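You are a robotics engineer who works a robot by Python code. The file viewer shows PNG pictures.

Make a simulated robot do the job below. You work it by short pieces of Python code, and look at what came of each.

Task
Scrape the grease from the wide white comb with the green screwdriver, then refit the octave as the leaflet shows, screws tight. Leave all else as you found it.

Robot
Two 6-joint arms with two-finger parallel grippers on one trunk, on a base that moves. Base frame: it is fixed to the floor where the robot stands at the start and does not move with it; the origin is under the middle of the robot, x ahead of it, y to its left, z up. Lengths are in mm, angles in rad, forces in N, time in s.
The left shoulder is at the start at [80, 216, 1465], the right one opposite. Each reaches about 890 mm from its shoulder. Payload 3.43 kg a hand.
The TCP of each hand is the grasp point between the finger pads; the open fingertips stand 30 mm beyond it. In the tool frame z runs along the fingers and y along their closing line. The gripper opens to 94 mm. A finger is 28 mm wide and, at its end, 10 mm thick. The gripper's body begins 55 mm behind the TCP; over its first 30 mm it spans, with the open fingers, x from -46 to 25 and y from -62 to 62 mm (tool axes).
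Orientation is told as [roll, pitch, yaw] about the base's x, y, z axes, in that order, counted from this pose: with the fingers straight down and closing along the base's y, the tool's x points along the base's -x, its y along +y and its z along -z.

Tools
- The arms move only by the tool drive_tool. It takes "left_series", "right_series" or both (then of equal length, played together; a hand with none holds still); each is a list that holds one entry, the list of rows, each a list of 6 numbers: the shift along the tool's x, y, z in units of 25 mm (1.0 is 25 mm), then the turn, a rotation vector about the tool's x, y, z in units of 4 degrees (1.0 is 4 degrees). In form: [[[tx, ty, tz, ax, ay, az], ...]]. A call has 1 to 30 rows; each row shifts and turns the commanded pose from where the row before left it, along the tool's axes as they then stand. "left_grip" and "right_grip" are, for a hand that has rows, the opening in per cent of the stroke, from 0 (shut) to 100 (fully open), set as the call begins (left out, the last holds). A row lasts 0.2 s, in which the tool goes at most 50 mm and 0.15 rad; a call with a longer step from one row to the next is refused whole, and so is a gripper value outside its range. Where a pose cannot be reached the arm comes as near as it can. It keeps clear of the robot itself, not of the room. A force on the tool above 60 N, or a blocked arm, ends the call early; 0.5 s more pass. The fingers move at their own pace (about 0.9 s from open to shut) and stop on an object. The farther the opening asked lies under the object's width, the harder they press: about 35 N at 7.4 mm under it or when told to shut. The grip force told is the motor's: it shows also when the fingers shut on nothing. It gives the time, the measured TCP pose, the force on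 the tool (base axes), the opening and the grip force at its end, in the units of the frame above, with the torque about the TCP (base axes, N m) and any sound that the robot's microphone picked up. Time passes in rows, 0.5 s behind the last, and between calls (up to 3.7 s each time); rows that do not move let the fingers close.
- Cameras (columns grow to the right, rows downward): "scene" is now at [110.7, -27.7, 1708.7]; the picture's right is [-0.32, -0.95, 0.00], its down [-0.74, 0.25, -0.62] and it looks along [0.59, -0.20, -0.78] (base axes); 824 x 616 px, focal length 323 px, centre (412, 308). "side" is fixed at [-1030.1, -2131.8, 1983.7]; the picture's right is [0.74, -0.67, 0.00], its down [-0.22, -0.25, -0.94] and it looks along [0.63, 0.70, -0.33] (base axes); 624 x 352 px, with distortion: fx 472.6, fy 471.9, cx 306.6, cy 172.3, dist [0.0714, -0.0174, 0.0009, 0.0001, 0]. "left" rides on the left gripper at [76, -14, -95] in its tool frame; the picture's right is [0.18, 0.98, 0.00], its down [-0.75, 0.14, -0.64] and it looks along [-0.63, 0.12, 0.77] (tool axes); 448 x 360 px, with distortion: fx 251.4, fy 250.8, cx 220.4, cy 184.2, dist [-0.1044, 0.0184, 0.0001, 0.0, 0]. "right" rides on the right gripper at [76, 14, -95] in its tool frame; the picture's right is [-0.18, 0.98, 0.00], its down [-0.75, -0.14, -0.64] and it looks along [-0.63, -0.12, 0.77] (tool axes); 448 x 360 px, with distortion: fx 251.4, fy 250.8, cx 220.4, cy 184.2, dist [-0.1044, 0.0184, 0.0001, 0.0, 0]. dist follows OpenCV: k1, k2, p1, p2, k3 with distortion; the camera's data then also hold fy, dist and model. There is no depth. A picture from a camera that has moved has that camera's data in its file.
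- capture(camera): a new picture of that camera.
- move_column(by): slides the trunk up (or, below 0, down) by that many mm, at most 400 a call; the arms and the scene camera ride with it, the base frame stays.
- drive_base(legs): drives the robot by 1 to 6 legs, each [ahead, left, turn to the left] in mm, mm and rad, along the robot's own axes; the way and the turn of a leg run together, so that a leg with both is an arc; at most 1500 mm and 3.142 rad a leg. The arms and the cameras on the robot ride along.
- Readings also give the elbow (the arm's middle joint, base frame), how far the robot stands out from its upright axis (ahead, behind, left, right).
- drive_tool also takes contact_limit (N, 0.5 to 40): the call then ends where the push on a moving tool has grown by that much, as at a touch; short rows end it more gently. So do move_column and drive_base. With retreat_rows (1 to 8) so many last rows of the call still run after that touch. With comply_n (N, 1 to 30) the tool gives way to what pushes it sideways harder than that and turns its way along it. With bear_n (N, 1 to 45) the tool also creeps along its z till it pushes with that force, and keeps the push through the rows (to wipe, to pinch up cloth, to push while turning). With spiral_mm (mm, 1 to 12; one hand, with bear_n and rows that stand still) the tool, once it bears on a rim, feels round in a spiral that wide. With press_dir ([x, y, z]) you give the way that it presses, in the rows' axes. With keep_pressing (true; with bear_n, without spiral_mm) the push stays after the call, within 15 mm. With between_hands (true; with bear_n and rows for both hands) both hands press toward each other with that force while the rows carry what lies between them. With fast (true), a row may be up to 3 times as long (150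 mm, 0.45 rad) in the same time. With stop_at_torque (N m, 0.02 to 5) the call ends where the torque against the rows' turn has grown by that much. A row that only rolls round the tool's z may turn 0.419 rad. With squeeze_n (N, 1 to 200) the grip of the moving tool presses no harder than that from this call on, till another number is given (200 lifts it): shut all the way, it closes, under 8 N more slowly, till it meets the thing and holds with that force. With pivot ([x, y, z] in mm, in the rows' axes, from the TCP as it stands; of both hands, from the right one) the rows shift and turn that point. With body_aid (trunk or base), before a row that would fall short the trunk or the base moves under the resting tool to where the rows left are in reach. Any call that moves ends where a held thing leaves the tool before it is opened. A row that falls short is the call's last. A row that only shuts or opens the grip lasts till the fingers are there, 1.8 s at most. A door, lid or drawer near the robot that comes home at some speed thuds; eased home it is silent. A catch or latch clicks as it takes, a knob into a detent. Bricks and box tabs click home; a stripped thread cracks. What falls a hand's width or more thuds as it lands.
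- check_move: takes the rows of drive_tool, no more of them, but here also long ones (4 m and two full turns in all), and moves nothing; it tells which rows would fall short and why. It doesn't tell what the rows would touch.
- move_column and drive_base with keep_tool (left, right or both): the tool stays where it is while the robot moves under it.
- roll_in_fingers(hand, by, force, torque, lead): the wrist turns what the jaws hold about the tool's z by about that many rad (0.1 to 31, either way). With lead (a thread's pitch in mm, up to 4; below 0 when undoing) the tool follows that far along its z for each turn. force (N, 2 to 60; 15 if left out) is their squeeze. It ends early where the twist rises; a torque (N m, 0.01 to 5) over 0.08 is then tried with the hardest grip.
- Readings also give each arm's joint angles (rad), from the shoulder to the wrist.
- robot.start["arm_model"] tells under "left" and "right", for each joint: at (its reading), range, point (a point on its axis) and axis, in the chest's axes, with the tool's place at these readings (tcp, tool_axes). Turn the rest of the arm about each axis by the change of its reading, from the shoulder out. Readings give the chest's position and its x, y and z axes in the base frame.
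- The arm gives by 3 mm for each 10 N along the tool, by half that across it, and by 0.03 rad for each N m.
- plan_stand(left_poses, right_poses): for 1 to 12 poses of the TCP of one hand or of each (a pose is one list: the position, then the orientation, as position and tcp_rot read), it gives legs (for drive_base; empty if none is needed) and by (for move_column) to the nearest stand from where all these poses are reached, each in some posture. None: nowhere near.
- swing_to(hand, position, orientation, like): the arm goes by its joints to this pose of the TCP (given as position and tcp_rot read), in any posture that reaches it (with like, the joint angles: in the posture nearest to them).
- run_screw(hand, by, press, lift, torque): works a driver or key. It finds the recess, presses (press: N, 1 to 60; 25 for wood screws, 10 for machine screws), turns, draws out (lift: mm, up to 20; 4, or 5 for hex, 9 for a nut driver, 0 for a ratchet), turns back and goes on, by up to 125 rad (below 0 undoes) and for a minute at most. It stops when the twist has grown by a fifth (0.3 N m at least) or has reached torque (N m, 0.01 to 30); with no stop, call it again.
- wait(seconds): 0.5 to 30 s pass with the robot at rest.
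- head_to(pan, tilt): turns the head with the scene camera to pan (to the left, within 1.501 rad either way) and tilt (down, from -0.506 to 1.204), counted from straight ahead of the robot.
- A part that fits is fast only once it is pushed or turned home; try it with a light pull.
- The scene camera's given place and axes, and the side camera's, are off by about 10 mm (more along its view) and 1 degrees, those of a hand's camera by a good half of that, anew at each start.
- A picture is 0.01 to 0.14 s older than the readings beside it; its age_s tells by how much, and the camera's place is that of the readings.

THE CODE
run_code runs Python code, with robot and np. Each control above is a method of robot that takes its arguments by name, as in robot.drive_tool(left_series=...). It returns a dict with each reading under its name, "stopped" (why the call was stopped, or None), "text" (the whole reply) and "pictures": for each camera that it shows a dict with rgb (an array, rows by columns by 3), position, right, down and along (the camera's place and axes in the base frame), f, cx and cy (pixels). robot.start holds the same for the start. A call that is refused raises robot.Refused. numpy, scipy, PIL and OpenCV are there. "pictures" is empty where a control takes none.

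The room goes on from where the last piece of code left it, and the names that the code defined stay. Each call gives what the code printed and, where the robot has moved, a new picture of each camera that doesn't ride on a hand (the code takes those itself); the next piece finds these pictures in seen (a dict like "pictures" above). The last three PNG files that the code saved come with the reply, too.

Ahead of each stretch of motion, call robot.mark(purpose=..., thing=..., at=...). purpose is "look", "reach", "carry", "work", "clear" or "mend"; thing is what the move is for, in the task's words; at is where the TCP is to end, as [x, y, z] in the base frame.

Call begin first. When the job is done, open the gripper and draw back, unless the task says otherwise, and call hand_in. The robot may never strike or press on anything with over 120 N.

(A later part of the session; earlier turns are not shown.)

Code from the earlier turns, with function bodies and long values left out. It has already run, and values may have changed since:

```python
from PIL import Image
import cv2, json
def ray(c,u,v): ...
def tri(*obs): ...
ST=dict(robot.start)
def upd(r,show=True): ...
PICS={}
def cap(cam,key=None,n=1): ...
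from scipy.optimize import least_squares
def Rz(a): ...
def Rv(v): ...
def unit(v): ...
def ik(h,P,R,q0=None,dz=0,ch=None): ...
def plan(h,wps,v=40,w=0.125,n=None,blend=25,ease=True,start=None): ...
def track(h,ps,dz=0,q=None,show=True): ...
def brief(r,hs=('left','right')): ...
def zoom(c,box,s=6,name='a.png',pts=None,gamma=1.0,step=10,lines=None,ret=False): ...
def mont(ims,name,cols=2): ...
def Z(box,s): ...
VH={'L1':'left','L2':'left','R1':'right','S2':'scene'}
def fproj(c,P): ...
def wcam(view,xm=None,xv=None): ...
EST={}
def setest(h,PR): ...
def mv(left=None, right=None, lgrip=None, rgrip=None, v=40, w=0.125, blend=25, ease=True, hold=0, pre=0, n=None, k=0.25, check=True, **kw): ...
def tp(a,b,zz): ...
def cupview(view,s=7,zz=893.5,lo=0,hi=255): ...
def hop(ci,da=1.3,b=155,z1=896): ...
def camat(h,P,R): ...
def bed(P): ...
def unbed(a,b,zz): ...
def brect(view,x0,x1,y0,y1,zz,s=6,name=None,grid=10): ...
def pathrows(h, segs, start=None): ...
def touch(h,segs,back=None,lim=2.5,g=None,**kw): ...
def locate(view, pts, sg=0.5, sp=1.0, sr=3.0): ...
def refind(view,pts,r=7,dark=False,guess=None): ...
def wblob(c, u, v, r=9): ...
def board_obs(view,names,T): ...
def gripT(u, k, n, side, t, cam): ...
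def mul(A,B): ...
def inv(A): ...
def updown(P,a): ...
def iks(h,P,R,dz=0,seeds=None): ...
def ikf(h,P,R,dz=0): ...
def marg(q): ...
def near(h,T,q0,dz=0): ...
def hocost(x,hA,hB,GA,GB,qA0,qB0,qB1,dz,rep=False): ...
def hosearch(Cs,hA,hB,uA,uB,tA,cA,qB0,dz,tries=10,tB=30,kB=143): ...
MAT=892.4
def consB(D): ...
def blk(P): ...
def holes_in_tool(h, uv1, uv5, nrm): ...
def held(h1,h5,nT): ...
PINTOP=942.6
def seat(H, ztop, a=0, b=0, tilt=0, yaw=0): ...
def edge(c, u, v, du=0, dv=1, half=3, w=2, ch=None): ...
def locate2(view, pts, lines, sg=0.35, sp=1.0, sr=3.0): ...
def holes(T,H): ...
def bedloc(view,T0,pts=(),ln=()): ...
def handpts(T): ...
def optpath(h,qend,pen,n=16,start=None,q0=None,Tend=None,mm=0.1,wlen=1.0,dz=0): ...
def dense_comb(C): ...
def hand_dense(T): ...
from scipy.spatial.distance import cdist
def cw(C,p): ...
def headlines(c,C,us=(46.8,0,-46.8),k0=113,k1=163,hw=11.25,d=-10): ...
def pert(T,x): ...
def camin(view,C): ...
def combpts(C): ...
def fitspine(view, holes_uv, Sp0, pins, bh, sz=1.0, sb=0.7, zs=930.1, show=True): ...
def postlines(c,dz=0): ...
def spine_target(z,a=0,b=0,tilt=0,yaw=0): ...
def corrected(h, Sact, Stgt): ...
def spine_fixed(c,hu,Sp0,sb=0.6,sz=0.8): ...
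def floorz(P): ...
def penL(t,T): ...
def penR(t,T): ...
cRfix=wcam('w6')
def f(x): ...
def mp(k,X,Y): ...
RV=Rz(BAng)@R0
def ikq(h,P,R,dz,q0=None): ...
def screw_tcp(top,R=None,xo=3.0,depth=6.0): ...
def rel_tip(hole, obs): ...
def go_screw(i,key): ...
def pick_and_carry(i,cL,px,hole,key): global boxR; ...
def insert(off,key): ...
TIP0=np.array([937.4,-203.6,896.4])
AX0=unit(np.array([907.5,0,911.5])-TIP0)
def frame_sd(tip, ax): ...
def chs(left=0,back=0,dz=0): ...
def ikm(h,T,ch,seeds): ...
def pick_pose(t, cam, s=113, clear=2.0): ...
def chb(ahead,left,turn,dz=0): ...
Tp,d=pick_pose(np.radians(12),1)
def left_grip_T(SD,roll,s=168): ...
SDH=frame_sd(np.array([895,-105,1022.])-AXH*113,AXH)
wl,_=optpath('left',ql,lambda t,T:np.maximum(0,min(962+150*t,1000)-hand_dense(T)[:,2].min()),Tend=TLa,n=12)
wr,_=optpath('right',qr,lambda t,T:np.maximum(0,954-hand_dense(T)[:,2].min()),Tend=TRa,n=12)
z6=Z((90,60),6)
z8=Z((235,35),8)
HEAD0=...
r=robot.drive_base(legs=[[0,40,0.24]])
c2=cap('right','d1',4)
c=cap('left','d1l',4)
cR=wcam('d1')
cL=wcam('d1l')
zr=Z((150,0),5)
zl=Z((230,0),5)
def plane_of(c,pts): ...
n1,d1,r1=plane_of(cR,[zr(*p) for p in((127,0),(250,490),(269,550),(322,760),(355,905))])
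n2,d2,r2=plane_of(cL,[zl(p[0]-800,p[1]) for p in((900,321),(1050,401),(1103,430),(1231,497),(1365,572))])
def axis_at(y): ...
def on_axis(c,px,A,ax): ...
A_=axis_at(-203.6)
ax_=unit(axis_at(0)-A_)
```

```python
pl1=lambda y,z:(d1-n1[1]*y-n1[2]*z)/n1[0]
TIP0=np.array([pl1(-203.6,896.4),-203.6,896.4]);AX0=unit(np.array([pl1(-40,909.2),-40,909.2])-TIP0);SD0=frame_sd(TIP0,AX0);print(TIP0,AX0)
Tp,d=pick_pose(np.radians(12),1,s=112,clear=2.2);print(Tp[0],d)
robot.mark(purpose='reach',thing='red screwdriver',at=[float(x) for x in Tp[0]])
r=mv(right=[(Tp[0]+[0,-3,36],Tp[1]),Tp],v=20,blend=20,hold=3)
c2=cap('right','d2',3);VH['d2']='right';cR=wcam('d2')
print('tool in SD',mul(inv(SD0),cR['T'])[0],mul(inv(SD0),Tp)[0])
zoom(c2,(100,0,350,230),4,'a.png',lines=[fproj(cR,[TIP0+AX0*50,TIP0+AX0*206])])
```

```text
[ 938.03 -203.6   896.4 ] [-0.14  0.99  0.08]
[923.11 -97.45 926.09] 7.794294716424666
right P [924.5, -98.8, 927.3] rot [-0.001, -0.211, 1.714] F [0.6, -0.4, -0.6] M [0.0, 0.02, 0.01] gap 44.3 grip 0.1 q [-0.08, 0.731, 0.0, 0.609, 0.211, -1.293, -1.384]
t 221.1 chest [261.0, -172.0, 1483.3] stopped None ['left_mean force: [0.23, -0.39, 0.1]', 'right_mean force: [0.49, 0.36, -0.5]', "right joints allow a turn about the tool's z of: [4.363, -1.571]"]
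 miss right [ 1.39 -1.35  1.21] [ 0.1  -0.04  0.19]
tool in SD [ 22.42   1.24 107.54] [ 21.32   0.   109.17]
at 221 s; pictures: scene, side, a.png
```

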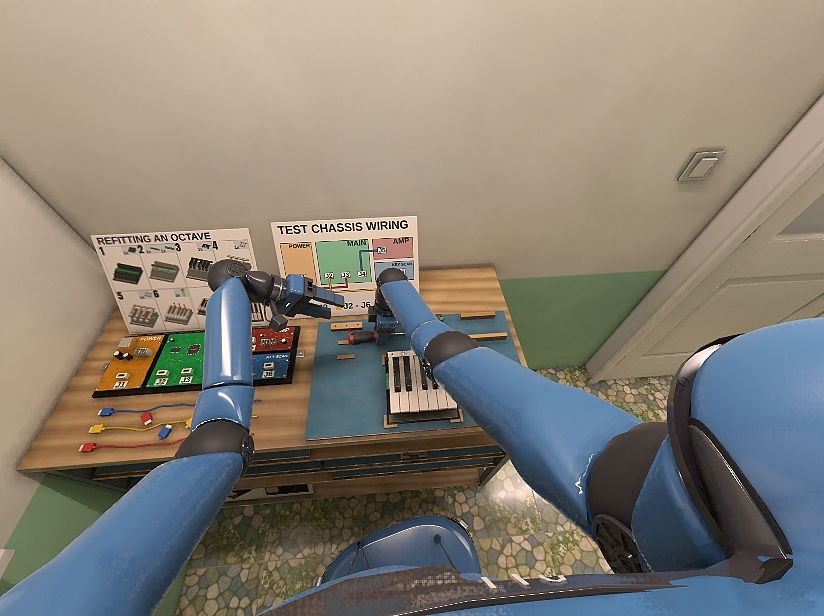

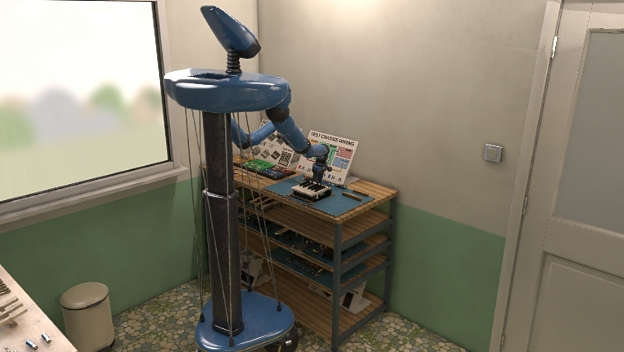

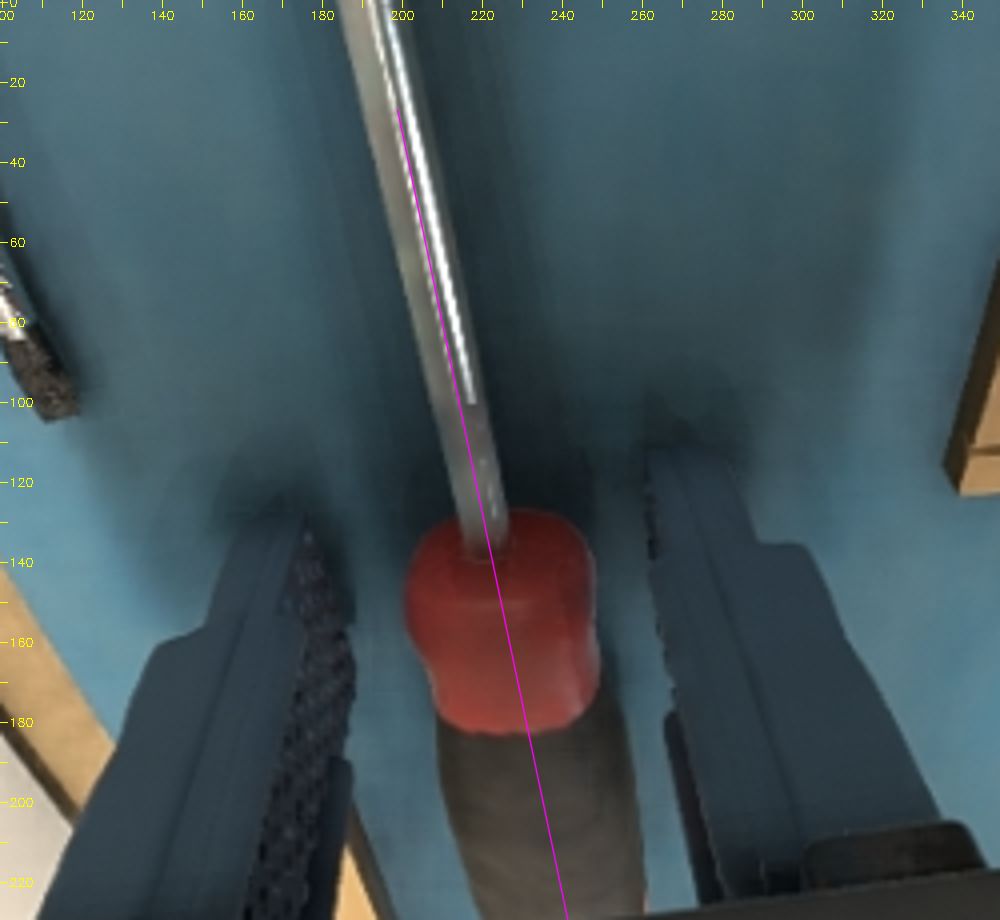

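```python
P,R=EST['right'];d=Tp[0]-cR['T'][0]
r=mv(right=[(P+d*[0.8,1,0.9],Tp[1])],rgrip=0,n=1,hold=4,squeeze_n=200,k=0.3)
c2=cap('right','d3',3);VH['d3']='right';cR=wcam('d3');GR=mul(inv(SD0),cR['T']);print('tool in SD',GR[0])
zoom(c2,(100,0,350,230),4,'a.png',lines=[fproj(cR,[TIP0+AX0*50,TIP0+AX0*206])])
TRH=mul(SDH,GR);qh,e,m=ik('right',*TRH,np.array([.17,.55,0,1.0,.8,-1.7,-1.6]));print(qh,e,m)
SDt=inv(GR)
def sd_pts(S): return np.array([S[0]+S[1][:,2]*s for s in(0,50,110,160,200)]),np.array([3,3,13,17,17])
def penR(t,T):
    p,rad=sd_pts(mul(T,SDt));return np.maximum(0,MAT+min(200*t,40)-(p[:,2]-rad))
wr,Qr=optpath('right',qh,penR,Tend=TRH,n=10)
hl=hand_dense(EST['left'])
for T in wr:
    p,rad=sd_pts(mul(T,SDt));print(np.round(T[0]),np.round(p[:,2]-rad-MAT),np.round(p[[0,-1],:2]).tolist(),'%.0f %.0f'%((cdist(p,hl).min(1)-rad).min(),cdist(hand_dense(T),hl).min()))
```

```text
right P [922.4, -97.5, 926.1] rot [0.0, -0.209, 1.706] F [0.6, 0.4, 1.3] M [0.0, 0.05, 0.0] gap 26.2 grip 34.9 q [-0.084, 0.728, 0.0, 0.611, 0.211, -1.292, -1.374]
t 222.2 chest [260.8, -172.1, 1483.3] stopped None ['left_mean force: [-0.38, 0.14, 0.07]', 'right_mean force: [-0.05, 0.2, 0.64]', "right joints allow a turn about the tool's z of: [4.363, -1.571]"]
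 miss right [ 0.11 -1.23  0.58] [-0.02 -0.   -0.26]
tool in SD [ 20.76  -0.49 108.59]
[ 0.14  0.56  0.    1.05  0.83 -1.67 -1.6 ] 2.1110084795452024e-13 0.33291870505182186
[922. -98. 947.] [23. 26. 21. 21. 24.] [[938.0, -204.0], [907.0, -7.0]] 143 88
[ 919. -101.  966.] [40. 44. 40. 41. 44.] [[937.0, -206.0], [904.0, -9.0]] 122 87
[ 917. -103.  981.] [49. 57. 55. 58. 64.] [[935.0, -206.0], [900.0, -11.0]] 103 87
[ 915. -106.  993.] [53. 64. 67. 74. 83.] [[933.0, -205.0], [897.0, -14.0]] 85 89
[ 912. -108. 1002.] [ 54.  69.  77.  89. 101.] [[932.0, -203.0], [894.0, -17.0]] 69 95
[ 910. -111. 1010.] [ 54.  73.  86. 102. 117.] [[930.0, -201.0], [891.0, -20.0]] 56 99
[ 907. -113. 1017.] [ 54.  77.  94. 113. 131.] [[927.0, -198.0], [888.0, -25.0]] 46 101
[ 904. -116. 1023.] [ 54.  80. 101. 123. 144.] [[923.0, -196.0], [884.0, -30.0]] 40 104
[ 901. -119. 1029.] [ 54.  83. 108. 133. 156.] [[920.0, -192.0], [881.0, -35.0]] 38 108
[ 899. -121. 1035.] [ 54.  86. 115. 143. 169.] [[917.0, -189.0], [878.0, -41.0]] 39 114
at 222 s; pictures: scene, side, a.png
```

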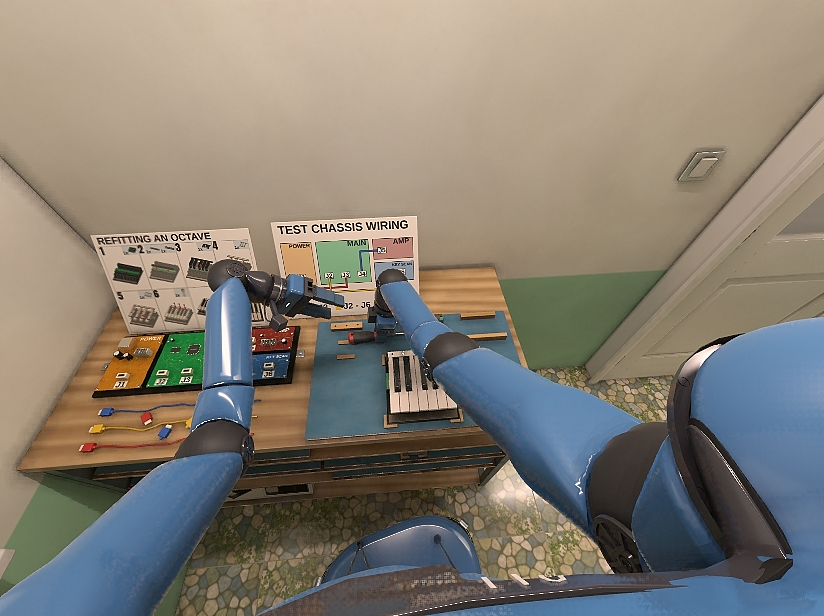

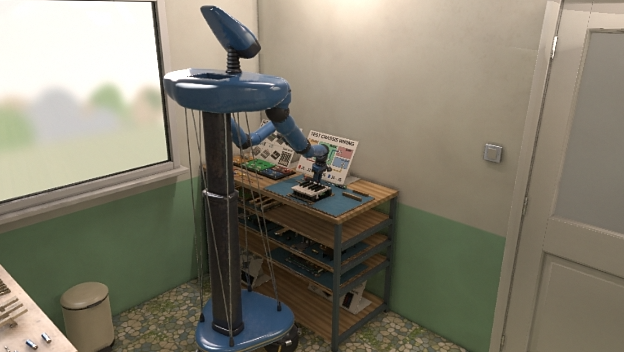

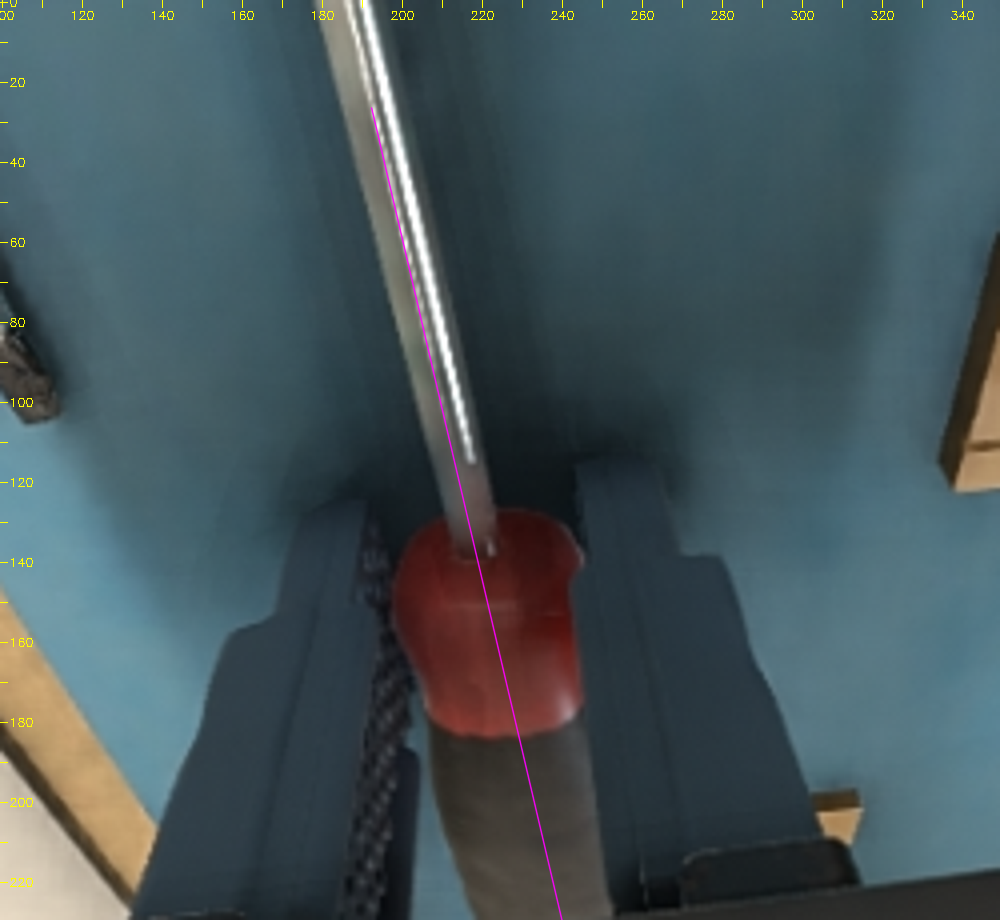

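```python
TR_PICK=(EST['right'][0].copy(),EST['right'][1].copy());WR_UP=list(wr)
robot.mark(purpose='carry',thing='red screwdriver (hand-over to the left hand)',at=[float(x) for x in TRH[0]])
r=mv(right=wr,v=22,w=0.1,hold=1)
c2=cap('right','d4',4);VH['d4']='right';cR=wcam('d4');c=cap('left','d4l',4);VH['d4l']='left';cL=wcam('d4l');c3=cap('scene','S17',3);VH['S17']='scene'
S=mul(cR['T'],SDt)
def sd_outline(c,S):
    L=[]
    for s_,r_ in((102,9),(110,13.2),(127,12.4),(160,17),(195,16.6),(206,8)):
        L.append(fproj(c,cw(S,[[r_*np.cos(a),r_*np.sin(a),s_] for a in np.linspace(0,2*np.pi,25)])))
    return L+[fproj(c,cw(S,[[0,0,0],[0,0,102]]))]
mont([zoom(c2,(100,0,300,220),4,ret=True,lines=sd_outline(cR,S)),zoom(c,(120,0,320,220),4,ret=True,lines=sd_outline(cL,S))],'a.png')
zoom(c3,(310,260,430,360),9,'b.png',lines=sd_outline(wcam('S17'),S))
```

```text
right P [900.6, -122.4, 1035.0] rot [0.004, -0.826, 1.83] F [0.5, 0.7, -1.0] M [-0.02, 0.01, 0.01] gap 26.2 grip 35.3 q [0.145, 0.565, 0.0, 1.052, 0.827, -1.679, -1.604]
t 225.0 chest [261.4, -172.1, 1483.3] stopped None ["right joints allow a turn about the tool's z of: [4.538, -1.396]"]
 miss right [ 1.75 -1.12 -0.07] [-0.21 -0.03  0.17]
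at 225 s; pictures: scene, side, a.png, b.png
```

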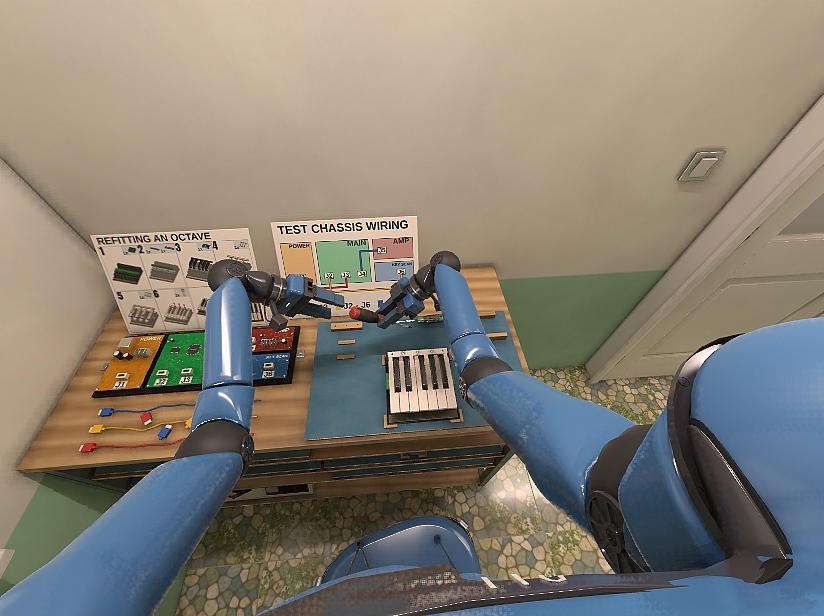

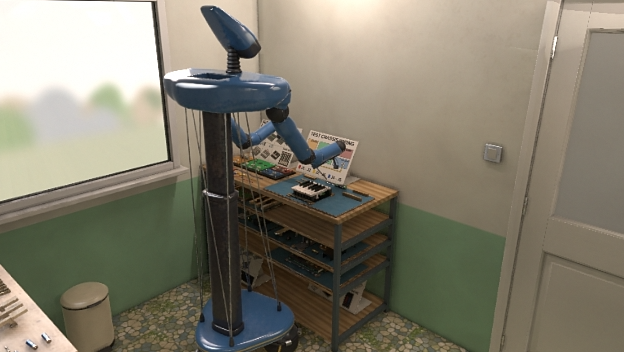

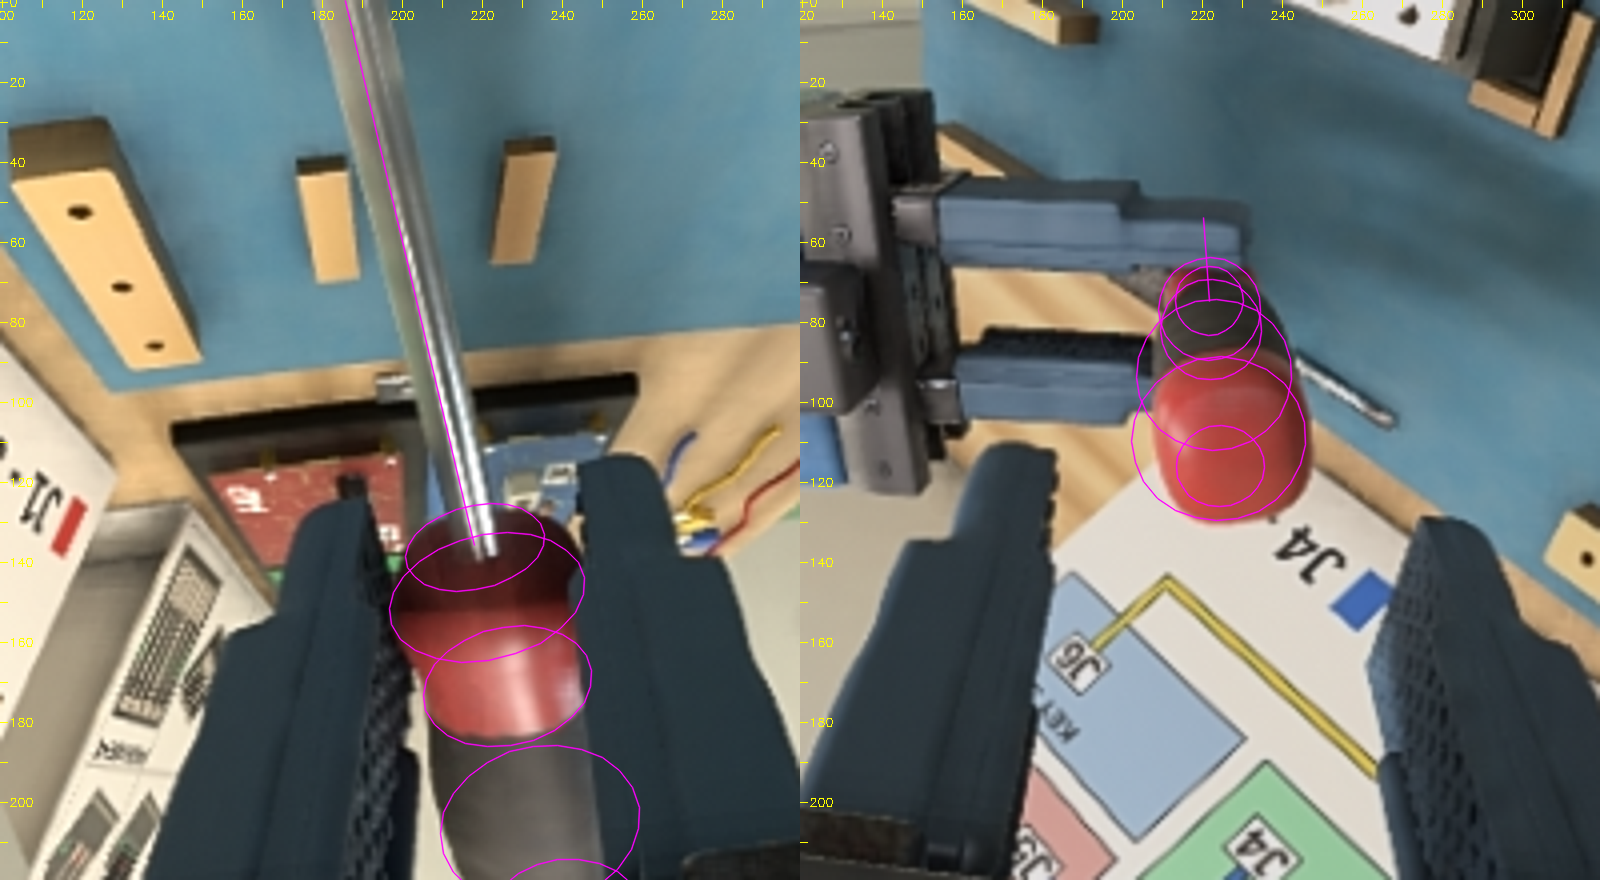

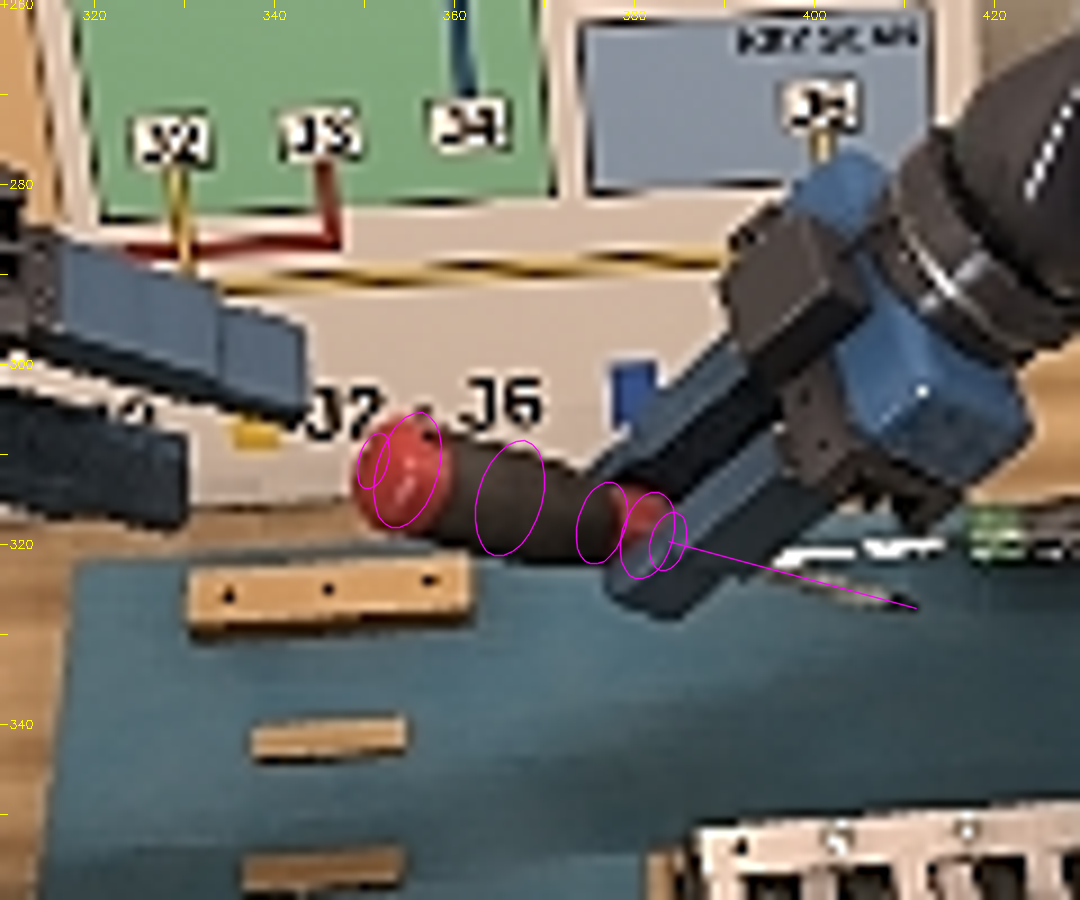

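```python
h,res=tri((wcam('d1'),*zr(341,932)),(wcam('d1l'),*zl(1313-800,592)),(wcam('s1'),*Z((140,40),8)(1087,161)));print(h,res,SD0[1].T@(h-SD0[0]))
# refit the axis in the right tool: shaft in the right camera, handle end in the left camera, outline in the scene camera
z4r=Z((100,0),4);z4l=Z((120,0),4);z9=Z((310,260),9);cS=wcam('S17')
obs=[(cR,z4r(351,0),None,0.3),(cR,z4r(476,540),None,0.3),(cL,z4l(1233-800,436),195,0.5),(cL,z4l(1222-800,345),150,1.5),(cS,z9(893,598),None,0.6),(cS,z9(520,501),None,0.6),(cS,z9(405,472),None,0.6)]
def Sx(x): return (S[0]+S[1]@[x[0],x[1],0],S[1]@Rv(np.array([x[2],x[3],0])/1000))
def f(x):
    T=Sx(x);r=[]
    for c_,p,s_,sg in obs:
        p=np.array(p)+(x[4:6] if c_ is cS else 0)
        if s_ is None:
            a,b=fproj(c_,cw(T,[[0,0,20],[0,0,105]]) if c_ is cR else cw(T,[[0,0,0],[0,0,200]]));t=unit(b-a);r.append(((p-a)@[t[1],-t[0]])/sg)
        else: r+=list((fproj(c_,cw(T,[0,0,s_]))[0]-p)/sg)
    return np.r_[r,x[:2]/[1.0,2],x[2:4]/15,x[4:6]/0.7]
s=least_squares(f,np.zeros(6));print(s.x,np.round(s.fun,1));S_=Sx(s.x)
print([np.round(S[1].T@(cw(S_,[0,0,t])[0]-S[0]),1) for t in(0,110,195)])
```

```text
[914.1  -14.36 923.09] [0.4, 0.8, 0.8] [ 11.87   2.64 192.23]
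[ -0.15  -0.32   1.84 -12.72  -0.13   0.5 ] [ 0.7 -1.9 -0.4  1.5 -0.   2.4 -0.1 -0.3 -0.2 -0.1 -0.2  0.1 -0.8 -0.2  0.7]
[array([-0.1, -0.3, -0. ]), array([ -1.5,  -0.5, 110. ]), array([ -2.6,  -0.7, 195. ])]
at 225 s; pictures: none, as the robot has not moved
```

```python
g=np.arange(-25,25,0.1);X,Y=np.meshgrid(g,g,indexing='ij')
uv=fproj(cL,cw(S_,np.c_[-X.ravel(),Y.ravel(),np.full(X.size,195.)])).astype(np.float32)
im=cv2.remap(np.asarray(PICS['d4l']['rgb']).astype(np.uint8),uv[:,0].reshape(X.shape),uv[:,1].reshape(X.shape),cv2.INTER_CUBIC)
im=np.ascontiguousarray(im);cv2.line(im,(250,0),(250,500),(255,255,0),1);cv2.line(im,(0,250),(500,250),(255,255,0),1)
Image.fromarray(im).resize((1000,1000)).save('a.png')
print('left closing axis in SD',S_[1].T@EST['left'][1][:,1])
```

```text
left closing axis in SD [-0.99  0.17  0.01]
at 225 s; pictures: a.png
```

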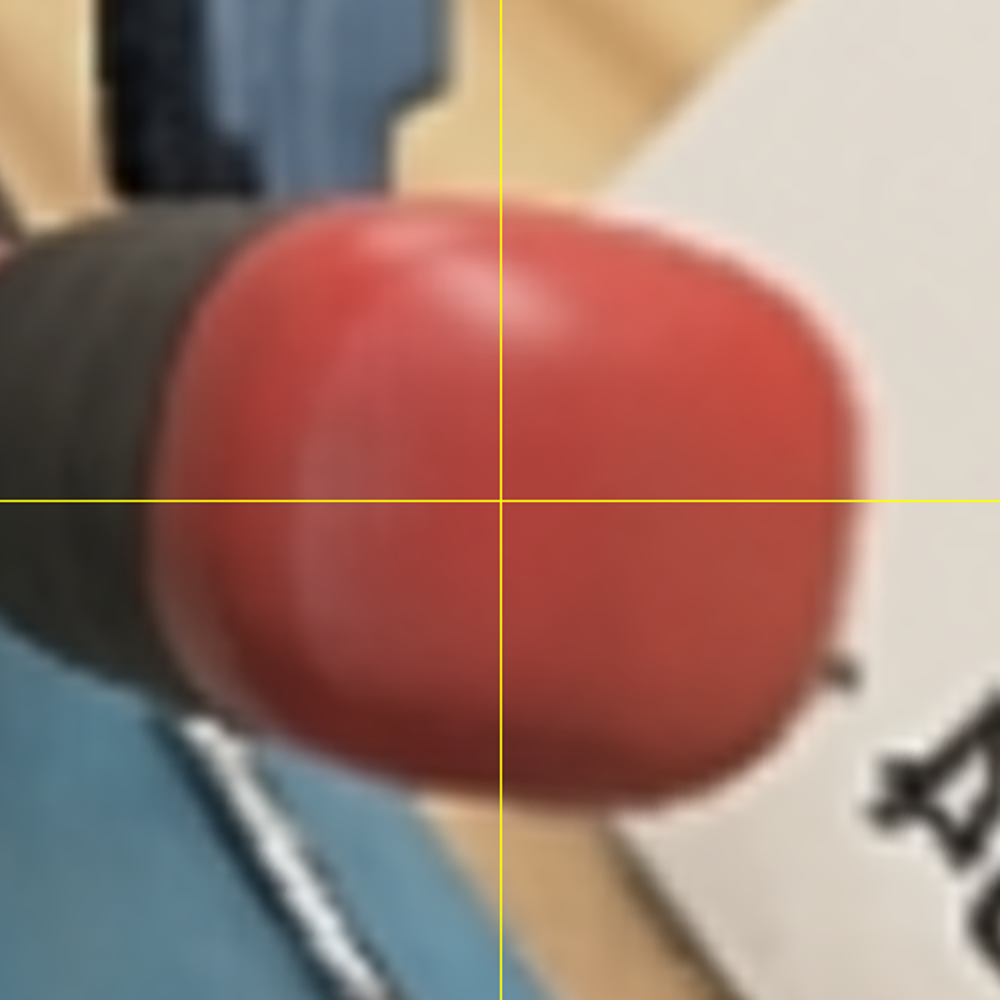

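```python
SD1=(S_[0],S_[1]@Rz(np.radians(11)));SDt1=mul(inv(cR['T']),SD1)   # screwdriver frame, x through the flats
GL=(np.array([0,0,163.]),np.array([np.cross([-1,0,0],[0,0,-1]),[-1,0,0],[0,0,-1]],float).T)
TLH=mul(SD1,GL);dP=EST['left'][0]-cL['T'][0];print(TLH,dP,ik('left',*TLH))
robot.mark(purpose='reach',thing='red screwdriver (handle, from behind)',at=[float(x) for x in TLH[0]])
r=mv(left=[(TLH[0]-TLH[1][:,2]*76,TLH[1]),TLH],lgrip=46,v=22,w=0.13,blend=12,hold=2)
c=cap('left','d5l',4);VH['d5l']='left';cL=wcam('d5l');c2=cap('right','d5',3);VH['d5']='right';c3=cap('scene','S18',3);VH['S18']='scene'
print('tool in SD',mul(inv(SD1),cL['T']));brief(r,['right'])
zoom(c,(130,40,330,240),5,'a.png',lines=sd_outline(cL,SD1))
zoom(c3,(300,260,420,360),9,'b.png')
```

```text
(array([ 885.51,  -68.42, 1051.39]), array([[-0.92, -0.35,  0.21],
       [-0.37,  0.55, -0.75],
       [ 0.15, -0.76, -0.63]])) [-0.04  1.74 -0.35] (array([-0.25,  0.67,  0.  ,  0.89,  0.88, -1.39,  0.32]), 1.9034081582919258e-13, 0.6154713914336103)
left P [885.6, -67.9, 1053.0] rot [-0.879, 0.149, 0.392] F [-1.0, -1.3, -0.1] M [-0.01, 0.02, -0.01] gap 45.8 grip 0.0 q [-0.257, 0.668, 0.0, 0.897, 0.876, -1.395, 0.328]
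t 227.8 chest [261.2, -172.2, 1483.3] stopped None ['left_mean force: [-0.15, -0.1, -0.12]', 'right_mean force: [0.03, -0.1, -0.73]', "left joints allow a turn about the tool's z of: [3.316, -2.618]"]
 miss left [0.09 0.52 1.61] [0.   0.09 0.18]
tool in SD (array([  1.13,   0.31, 163.73]), array([[ 0., -1., -0.],
       [-1., -0.,  0.],
       [-0.,  0., -1.]]))
right P [899.5, -122.4, 1034.7] rot [0.003, -0.826, 1.829] F [-0.3, 0.1, -0.5] M [-0.04, 0.02, -0.02] gap 26.2 grip 35.2 q [0.143, 0.564, 0.0, 1.056, 0.827, -1.681, -1.602]
t 227.8 chest [261.2, -172.2, 1483.3] stopped None ['left_mean force: [-0.15, -0.1, -0.12]', 'right_mean force: [0.03, -0.1, -0.73]', "left joints allow a turn about the tool's z of: [3.316, -2.618]"]
at 228 s; pictures: scene, side, a.png, b.png
```

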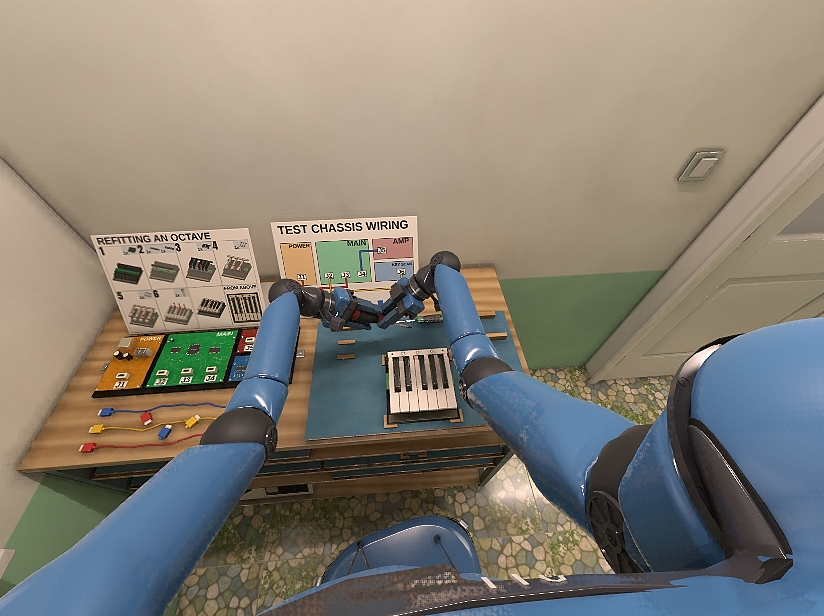

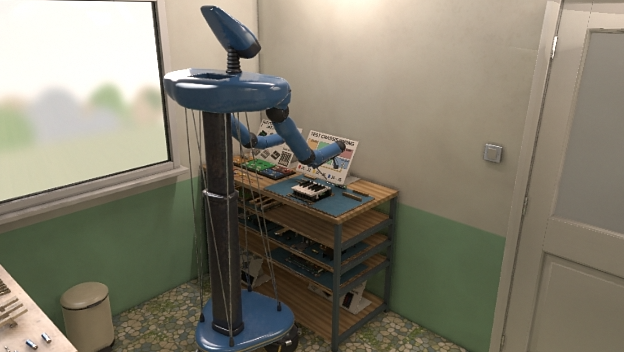

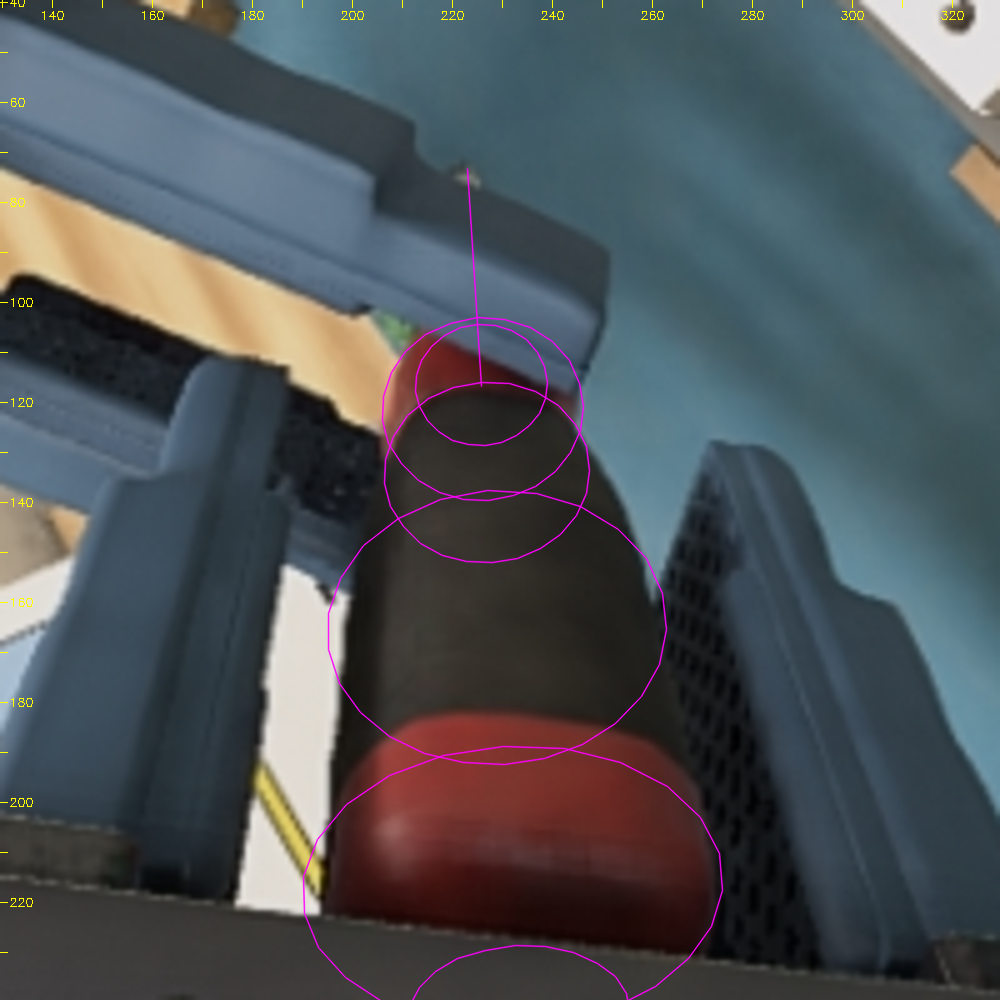

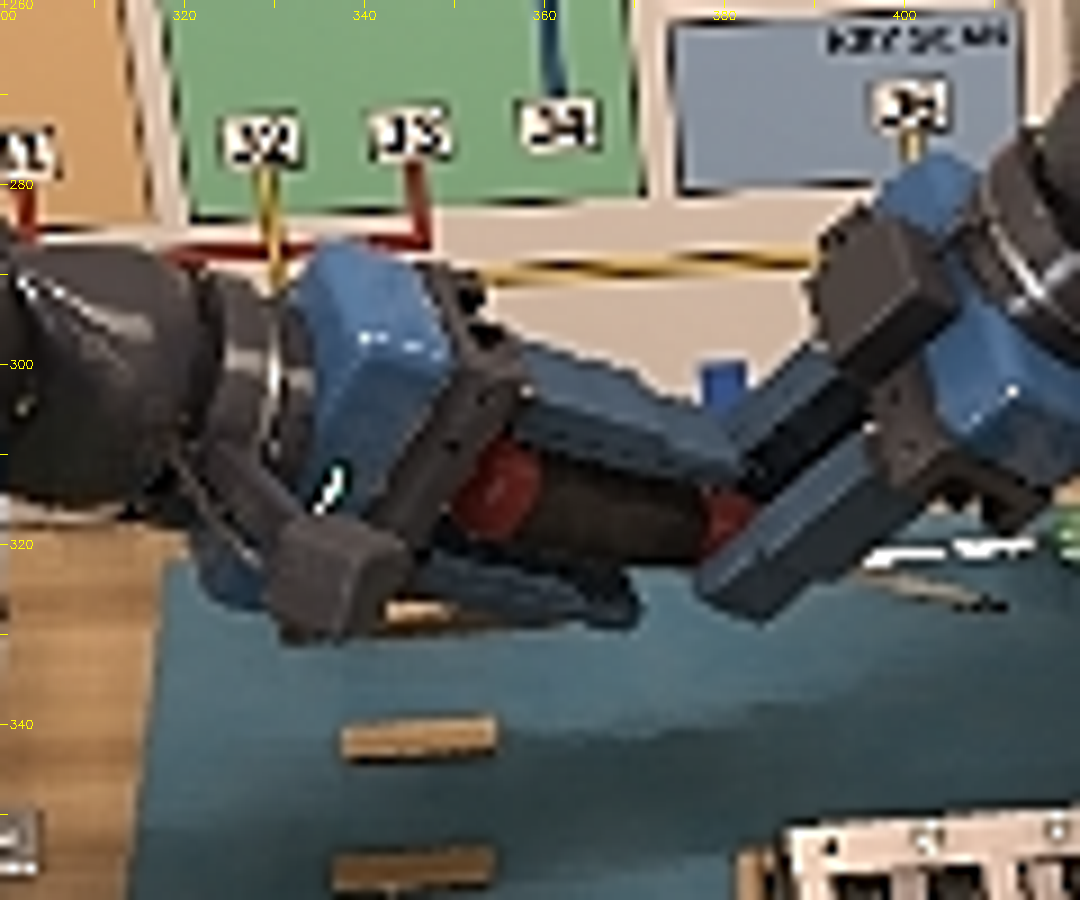

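```python
P,R=EST['left'];d=SD1[1]@[-1.2,-0.3,-0.7]
r=mv(left=[(P+d,R)],lgrip=0,n=1,hold=4,squeeze_n=200,k=0.2);brief(r,['right'])
assert 27<ST['left_finger_gap']<33 and ST['left_grasp_force']>30
c=cap('left','d6l',2);VH['d6l']='left';c2=cap('right','d6',2);VH['d6']='right'
TLH_m=wcam('d6l')['T'];TRH_m=wcam('d6')['T'];TLH_e=EST['left'];TRH_e=EST['right']
P,R=EST['right'];Pb=P-R[:,2]*48
robot.mark(purpose='clear',thing='red screwdriver (right hand lets go)',at=[float(x) for x in Pb])
r=mv(right=[(Pb,R)],rgrip=40,pre=2,v=20,n=4);brief(r,['left'])
c=cap('left','d7l',4);VH['d7l']='left';cL=wcam('d7l');c2=cap('right','d7',4);VH['d7']='right';cR=wcam('d7')
S=mul(cL['T'],inv(GL))
mont([zoom(c2,(100,0,300,220),4,ret=True,lines=sd_outline(cR,S)),zoom(c,(130,20,330,240),4,ret=True,pts=fproj(cL,cw(S,[[0,0,0],[0,0,50]])))],'a.png')
```

```text
left P [885.2, -69.3, 1050.7] rot [-0.879, 0.148, 0.388] F [-0.4, -0.2, 1.3] M [0.01, -0.05, -0.05] gap 29.9 grip 34.8 q [-0.257, 0.667, 0.0, 0.892, 0.878, -1.391, 0.323]
t 228.9 chest [261.3, -172.2, 1483.3] stopped None ['left_mean force: [-0.35, 0.18, 0.82]', 'right_mean force: [0.19, 0.06, -1.36]', "left joints allow a turn about the tool's z of: [3.316, -2.618]"]
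 miss left [ 0.21 -1.03  0.22] [ 0.03  0.02 -0.09]
right P [899.6, -122.4, 1034.4] rot [0.006, -0.826, 1.827] F [0.4, -0.5, -2.4] M [-0.03, 0.01, 0.03] gap 26.2 grip 34.7 q [0.143, 0.565, 0.0, 1.054, 0.827, -1.681, -1.602]
t 228.9 chest [261.3, -172.2, 1483.3] stopped None ['left_mean force: [-0.35, 0.18, 0.82]', 'right_mean force: [0.19, 0.06, -1.36]', "left joints allow a turn about the tool's z of: [3.316, -2.618]"]
right P [908.8, -156.3, 1067.6] rot [0.008, -0.825, 1.826] F [0.4, -0.7, -0.7] M [-0.02, 0.0, 0.0] gap 40.5 grip 0.1 q [0.208, 0.579, 0.0, 1.131, 0.838, -1.791, -1.576]
t 231.3 chest [261.2, -172.2, 1483.3] stopped None ["right joints allow a turn about the tool's z of: [4.538, -1.396]"]
 miss right [ 0.34 -0.57  0.11] [-0.25  0.12  0.06]
left P [884.7, -69.1, 1050.9] rot [-0.878, 0.148, 0.39] F [0.1, 0.3, 0.7] M [0.04, 0.0, 0.03] gap 29.9 grip 34.7 q [-0.257, 0.665, 0.0, 0.899, 0.874, -1.395, 0.328]
t 231.3 chest [261.2, -172.2, 1483.3] stopped None ["right joints allow a turn about the tool's z of: [4.538, -1.396]"]
at 231 s; pictures: scene, side, a.png
```

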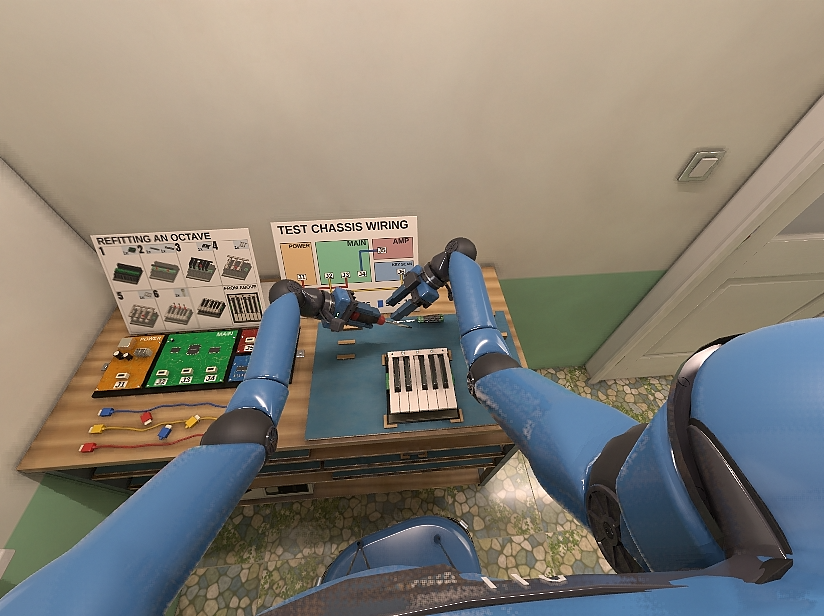

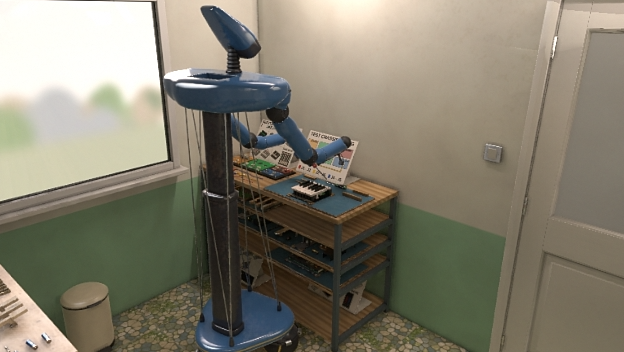

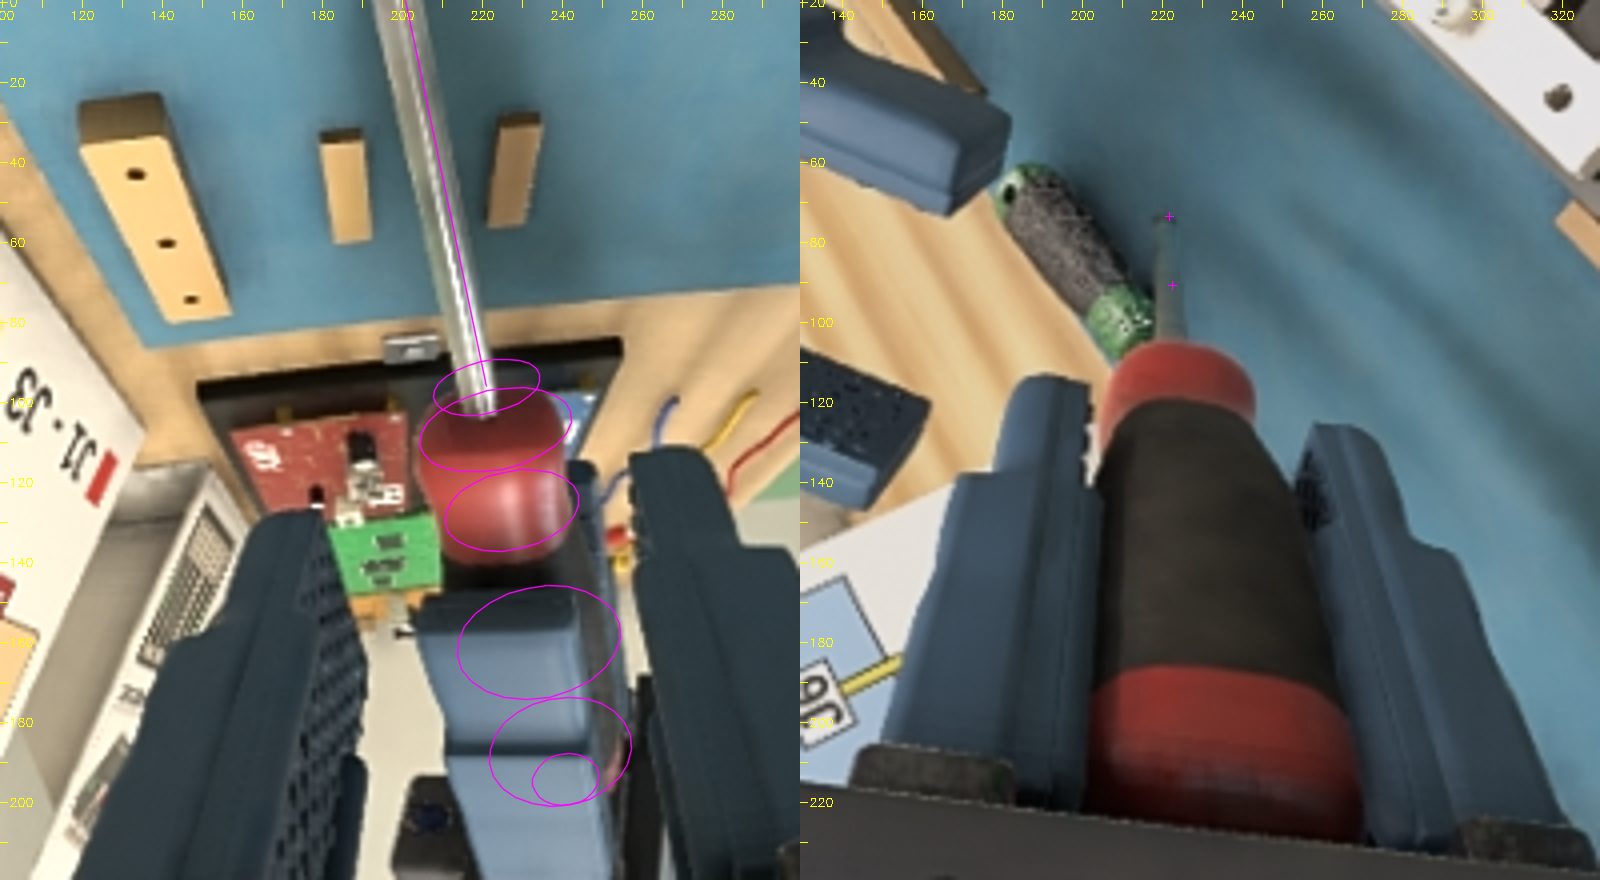

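```python
TIPL=np.array([0.,-0.9,163.])
zt=unit([0.08,0.74,-0.67]);xt=unit(np.array([0,0,-1.])-zt*(zt@[0,0,-1]));RO=np.array([xt,np.cross(zt,xt),zt]).T
PO=np.array([850,-335,1003.]);qo,e,m=ik('right',PO,RO,np.array([.6,.4,0,1.3,.8,-1.8,-1.3]));print(qo,e,m,camat('right',PO,RO)['position'],fproj(camat('right',PO,RO),[h[0] for h in HEAD0]),hand_dense((PO,RO))[:,2].min())
RD=Rz(0.12)@RV
def drv(b,h=9): return (unbed(0.1,b+0.5,944.6+h)-RD@TIPL,RD)
TD=drv(40,10);qd,e,m=ik('left',*TD,np.array([-.7,.8,0,1.1,0,-1.9,.4]));print(TD[0],qd,e,m)
wr,_=optpath('right',qo,lambda t,T:np.maximum(0,968-hand_dense(T)[:,2].min()),Tend=(PO,RO),n=12)
N=14;rr,pr_=plan('right',wr,n=N,start=EST['right'])
def penL(t,T):
    i=min(N-1,int(round(t*N))-1);tip=cw(T,TIPL)[0];hd=np.r_[hand_dense(T),cw(T,[[0,0,z] for z in(60,100,130,163)])]
    a=bed(tip)[0];need=948 if a>50 else min(955+60*(1-t),965)
    return np.r_[np.maximum(0,need-tip[2]),np.maximum(0,min(25+100*t,50)-cdist(hd,hand_dense(pr_[i])).min())]
wl,_=optpath('left',qd,penL,Tend=TD,n=N)
rl,pl_=plan('left',wl,n=N,start=EST['left']);track('left',pl_);track('right',pr_)
for a,b in zip(pl_,pr_): print(np.round(a[0]),'tip',np.round(bed(cw(a,TIPL)[0])),np.round(b[0]),'%.0f'%cdist(np.r_[hand_dense(a),cw(a,[[0,0,z] for z in(60,100,130,163)])],hand_dense(b)).min(),'zmin %.0f'%hand_dense(b)[:,2].min())
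```

```text
[ 0.6   0.27  0.    1.4   0.84 -1.78 -1.62] 1.842202483732296e-13 0.22611505350530314 [ 825.43 -450.57 1013.46] [[257.39 130.3 ]
 [251.13 121.41]
 [242.81 109.92]] 978.853810364316
[ 839.19 -163.56 1117.6 ] [-0.67  0.83  0.    1.03 -0.   -1.86  0.56] 2.6431558076844033e-13 0.14557216379838334
left rows 14 ik err 0.0 margin 0.15 dq 0.07 q [-0.67  0.83  0.    1.03 -0.   -1.86  0.56]
right rows 14 ik err 0.0 margin 0.21 dq 0.04 q [ 0.6   0.27  0.    1.4   0.84 -1.78 -1.62]
[ 883.  -72. 1058.] tip [ 71.   8. 951.] [ 906. -164. 1065.] 43 zmin 1042
[ 878.  -77. 1070.] tip [ 60.   9. 957.] [ 902. -178. 1059.] 49 zmin 1036
[ 873.  -84. 1083.] tip [ 52.  11. 961.] [ 897. -192. 1054.] 44 zmin 1031
[ 869.  -91. 1094.] tip [ 46.  12. 965.] [ 892. -206. 1049.] 45 zmin 1026
[ 865. -100. 1103.] tip [ 41.  13. 967.] [ 888. -220. 1044.] 50 zmin 1021
[ 862. -108. 1110.] tip [ 36.  15. 968.] [ 883. -234. 1039.] 55 zmin 1015
[ 859. -116. 1116.] tip [ 31.  18. 969.] [ 879. -248. 1034.] 64 zmin 1010
[ 856. -123. 1120.] tip [ 26.  22. 969.] [ 874. -262. 1029.] 76 zmin 1005
[ 854. -130. 1124.] tip [ 21.  25. 968.] [ 869. -276. 1024.] 88 zmin 1000
[ 851. -138. 1125.] tip [ 15.  29. 966.] [ 865. -291. 1019.] 102 zmin 995
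[ 848. -145. 1125.] tip [ 10.  33. 964.] [ 860. -305. 1014.] 116 zmin 990
[ 844. -154. 1122.] tip [  5.  37. 960.] [ 856. -319. 1009.] 131 zmin 985
[ 841. -161. 1119.] tip [  2.  39. 956.] [ 852. -330. 1005.] 142 zmin 981
[ 839. -164. 1118.] tip [  0.  40. 955.] [ 850. -335. 1003.] 147 zmin 979
at 231 s; pictures: none, as the robot has not moved
```

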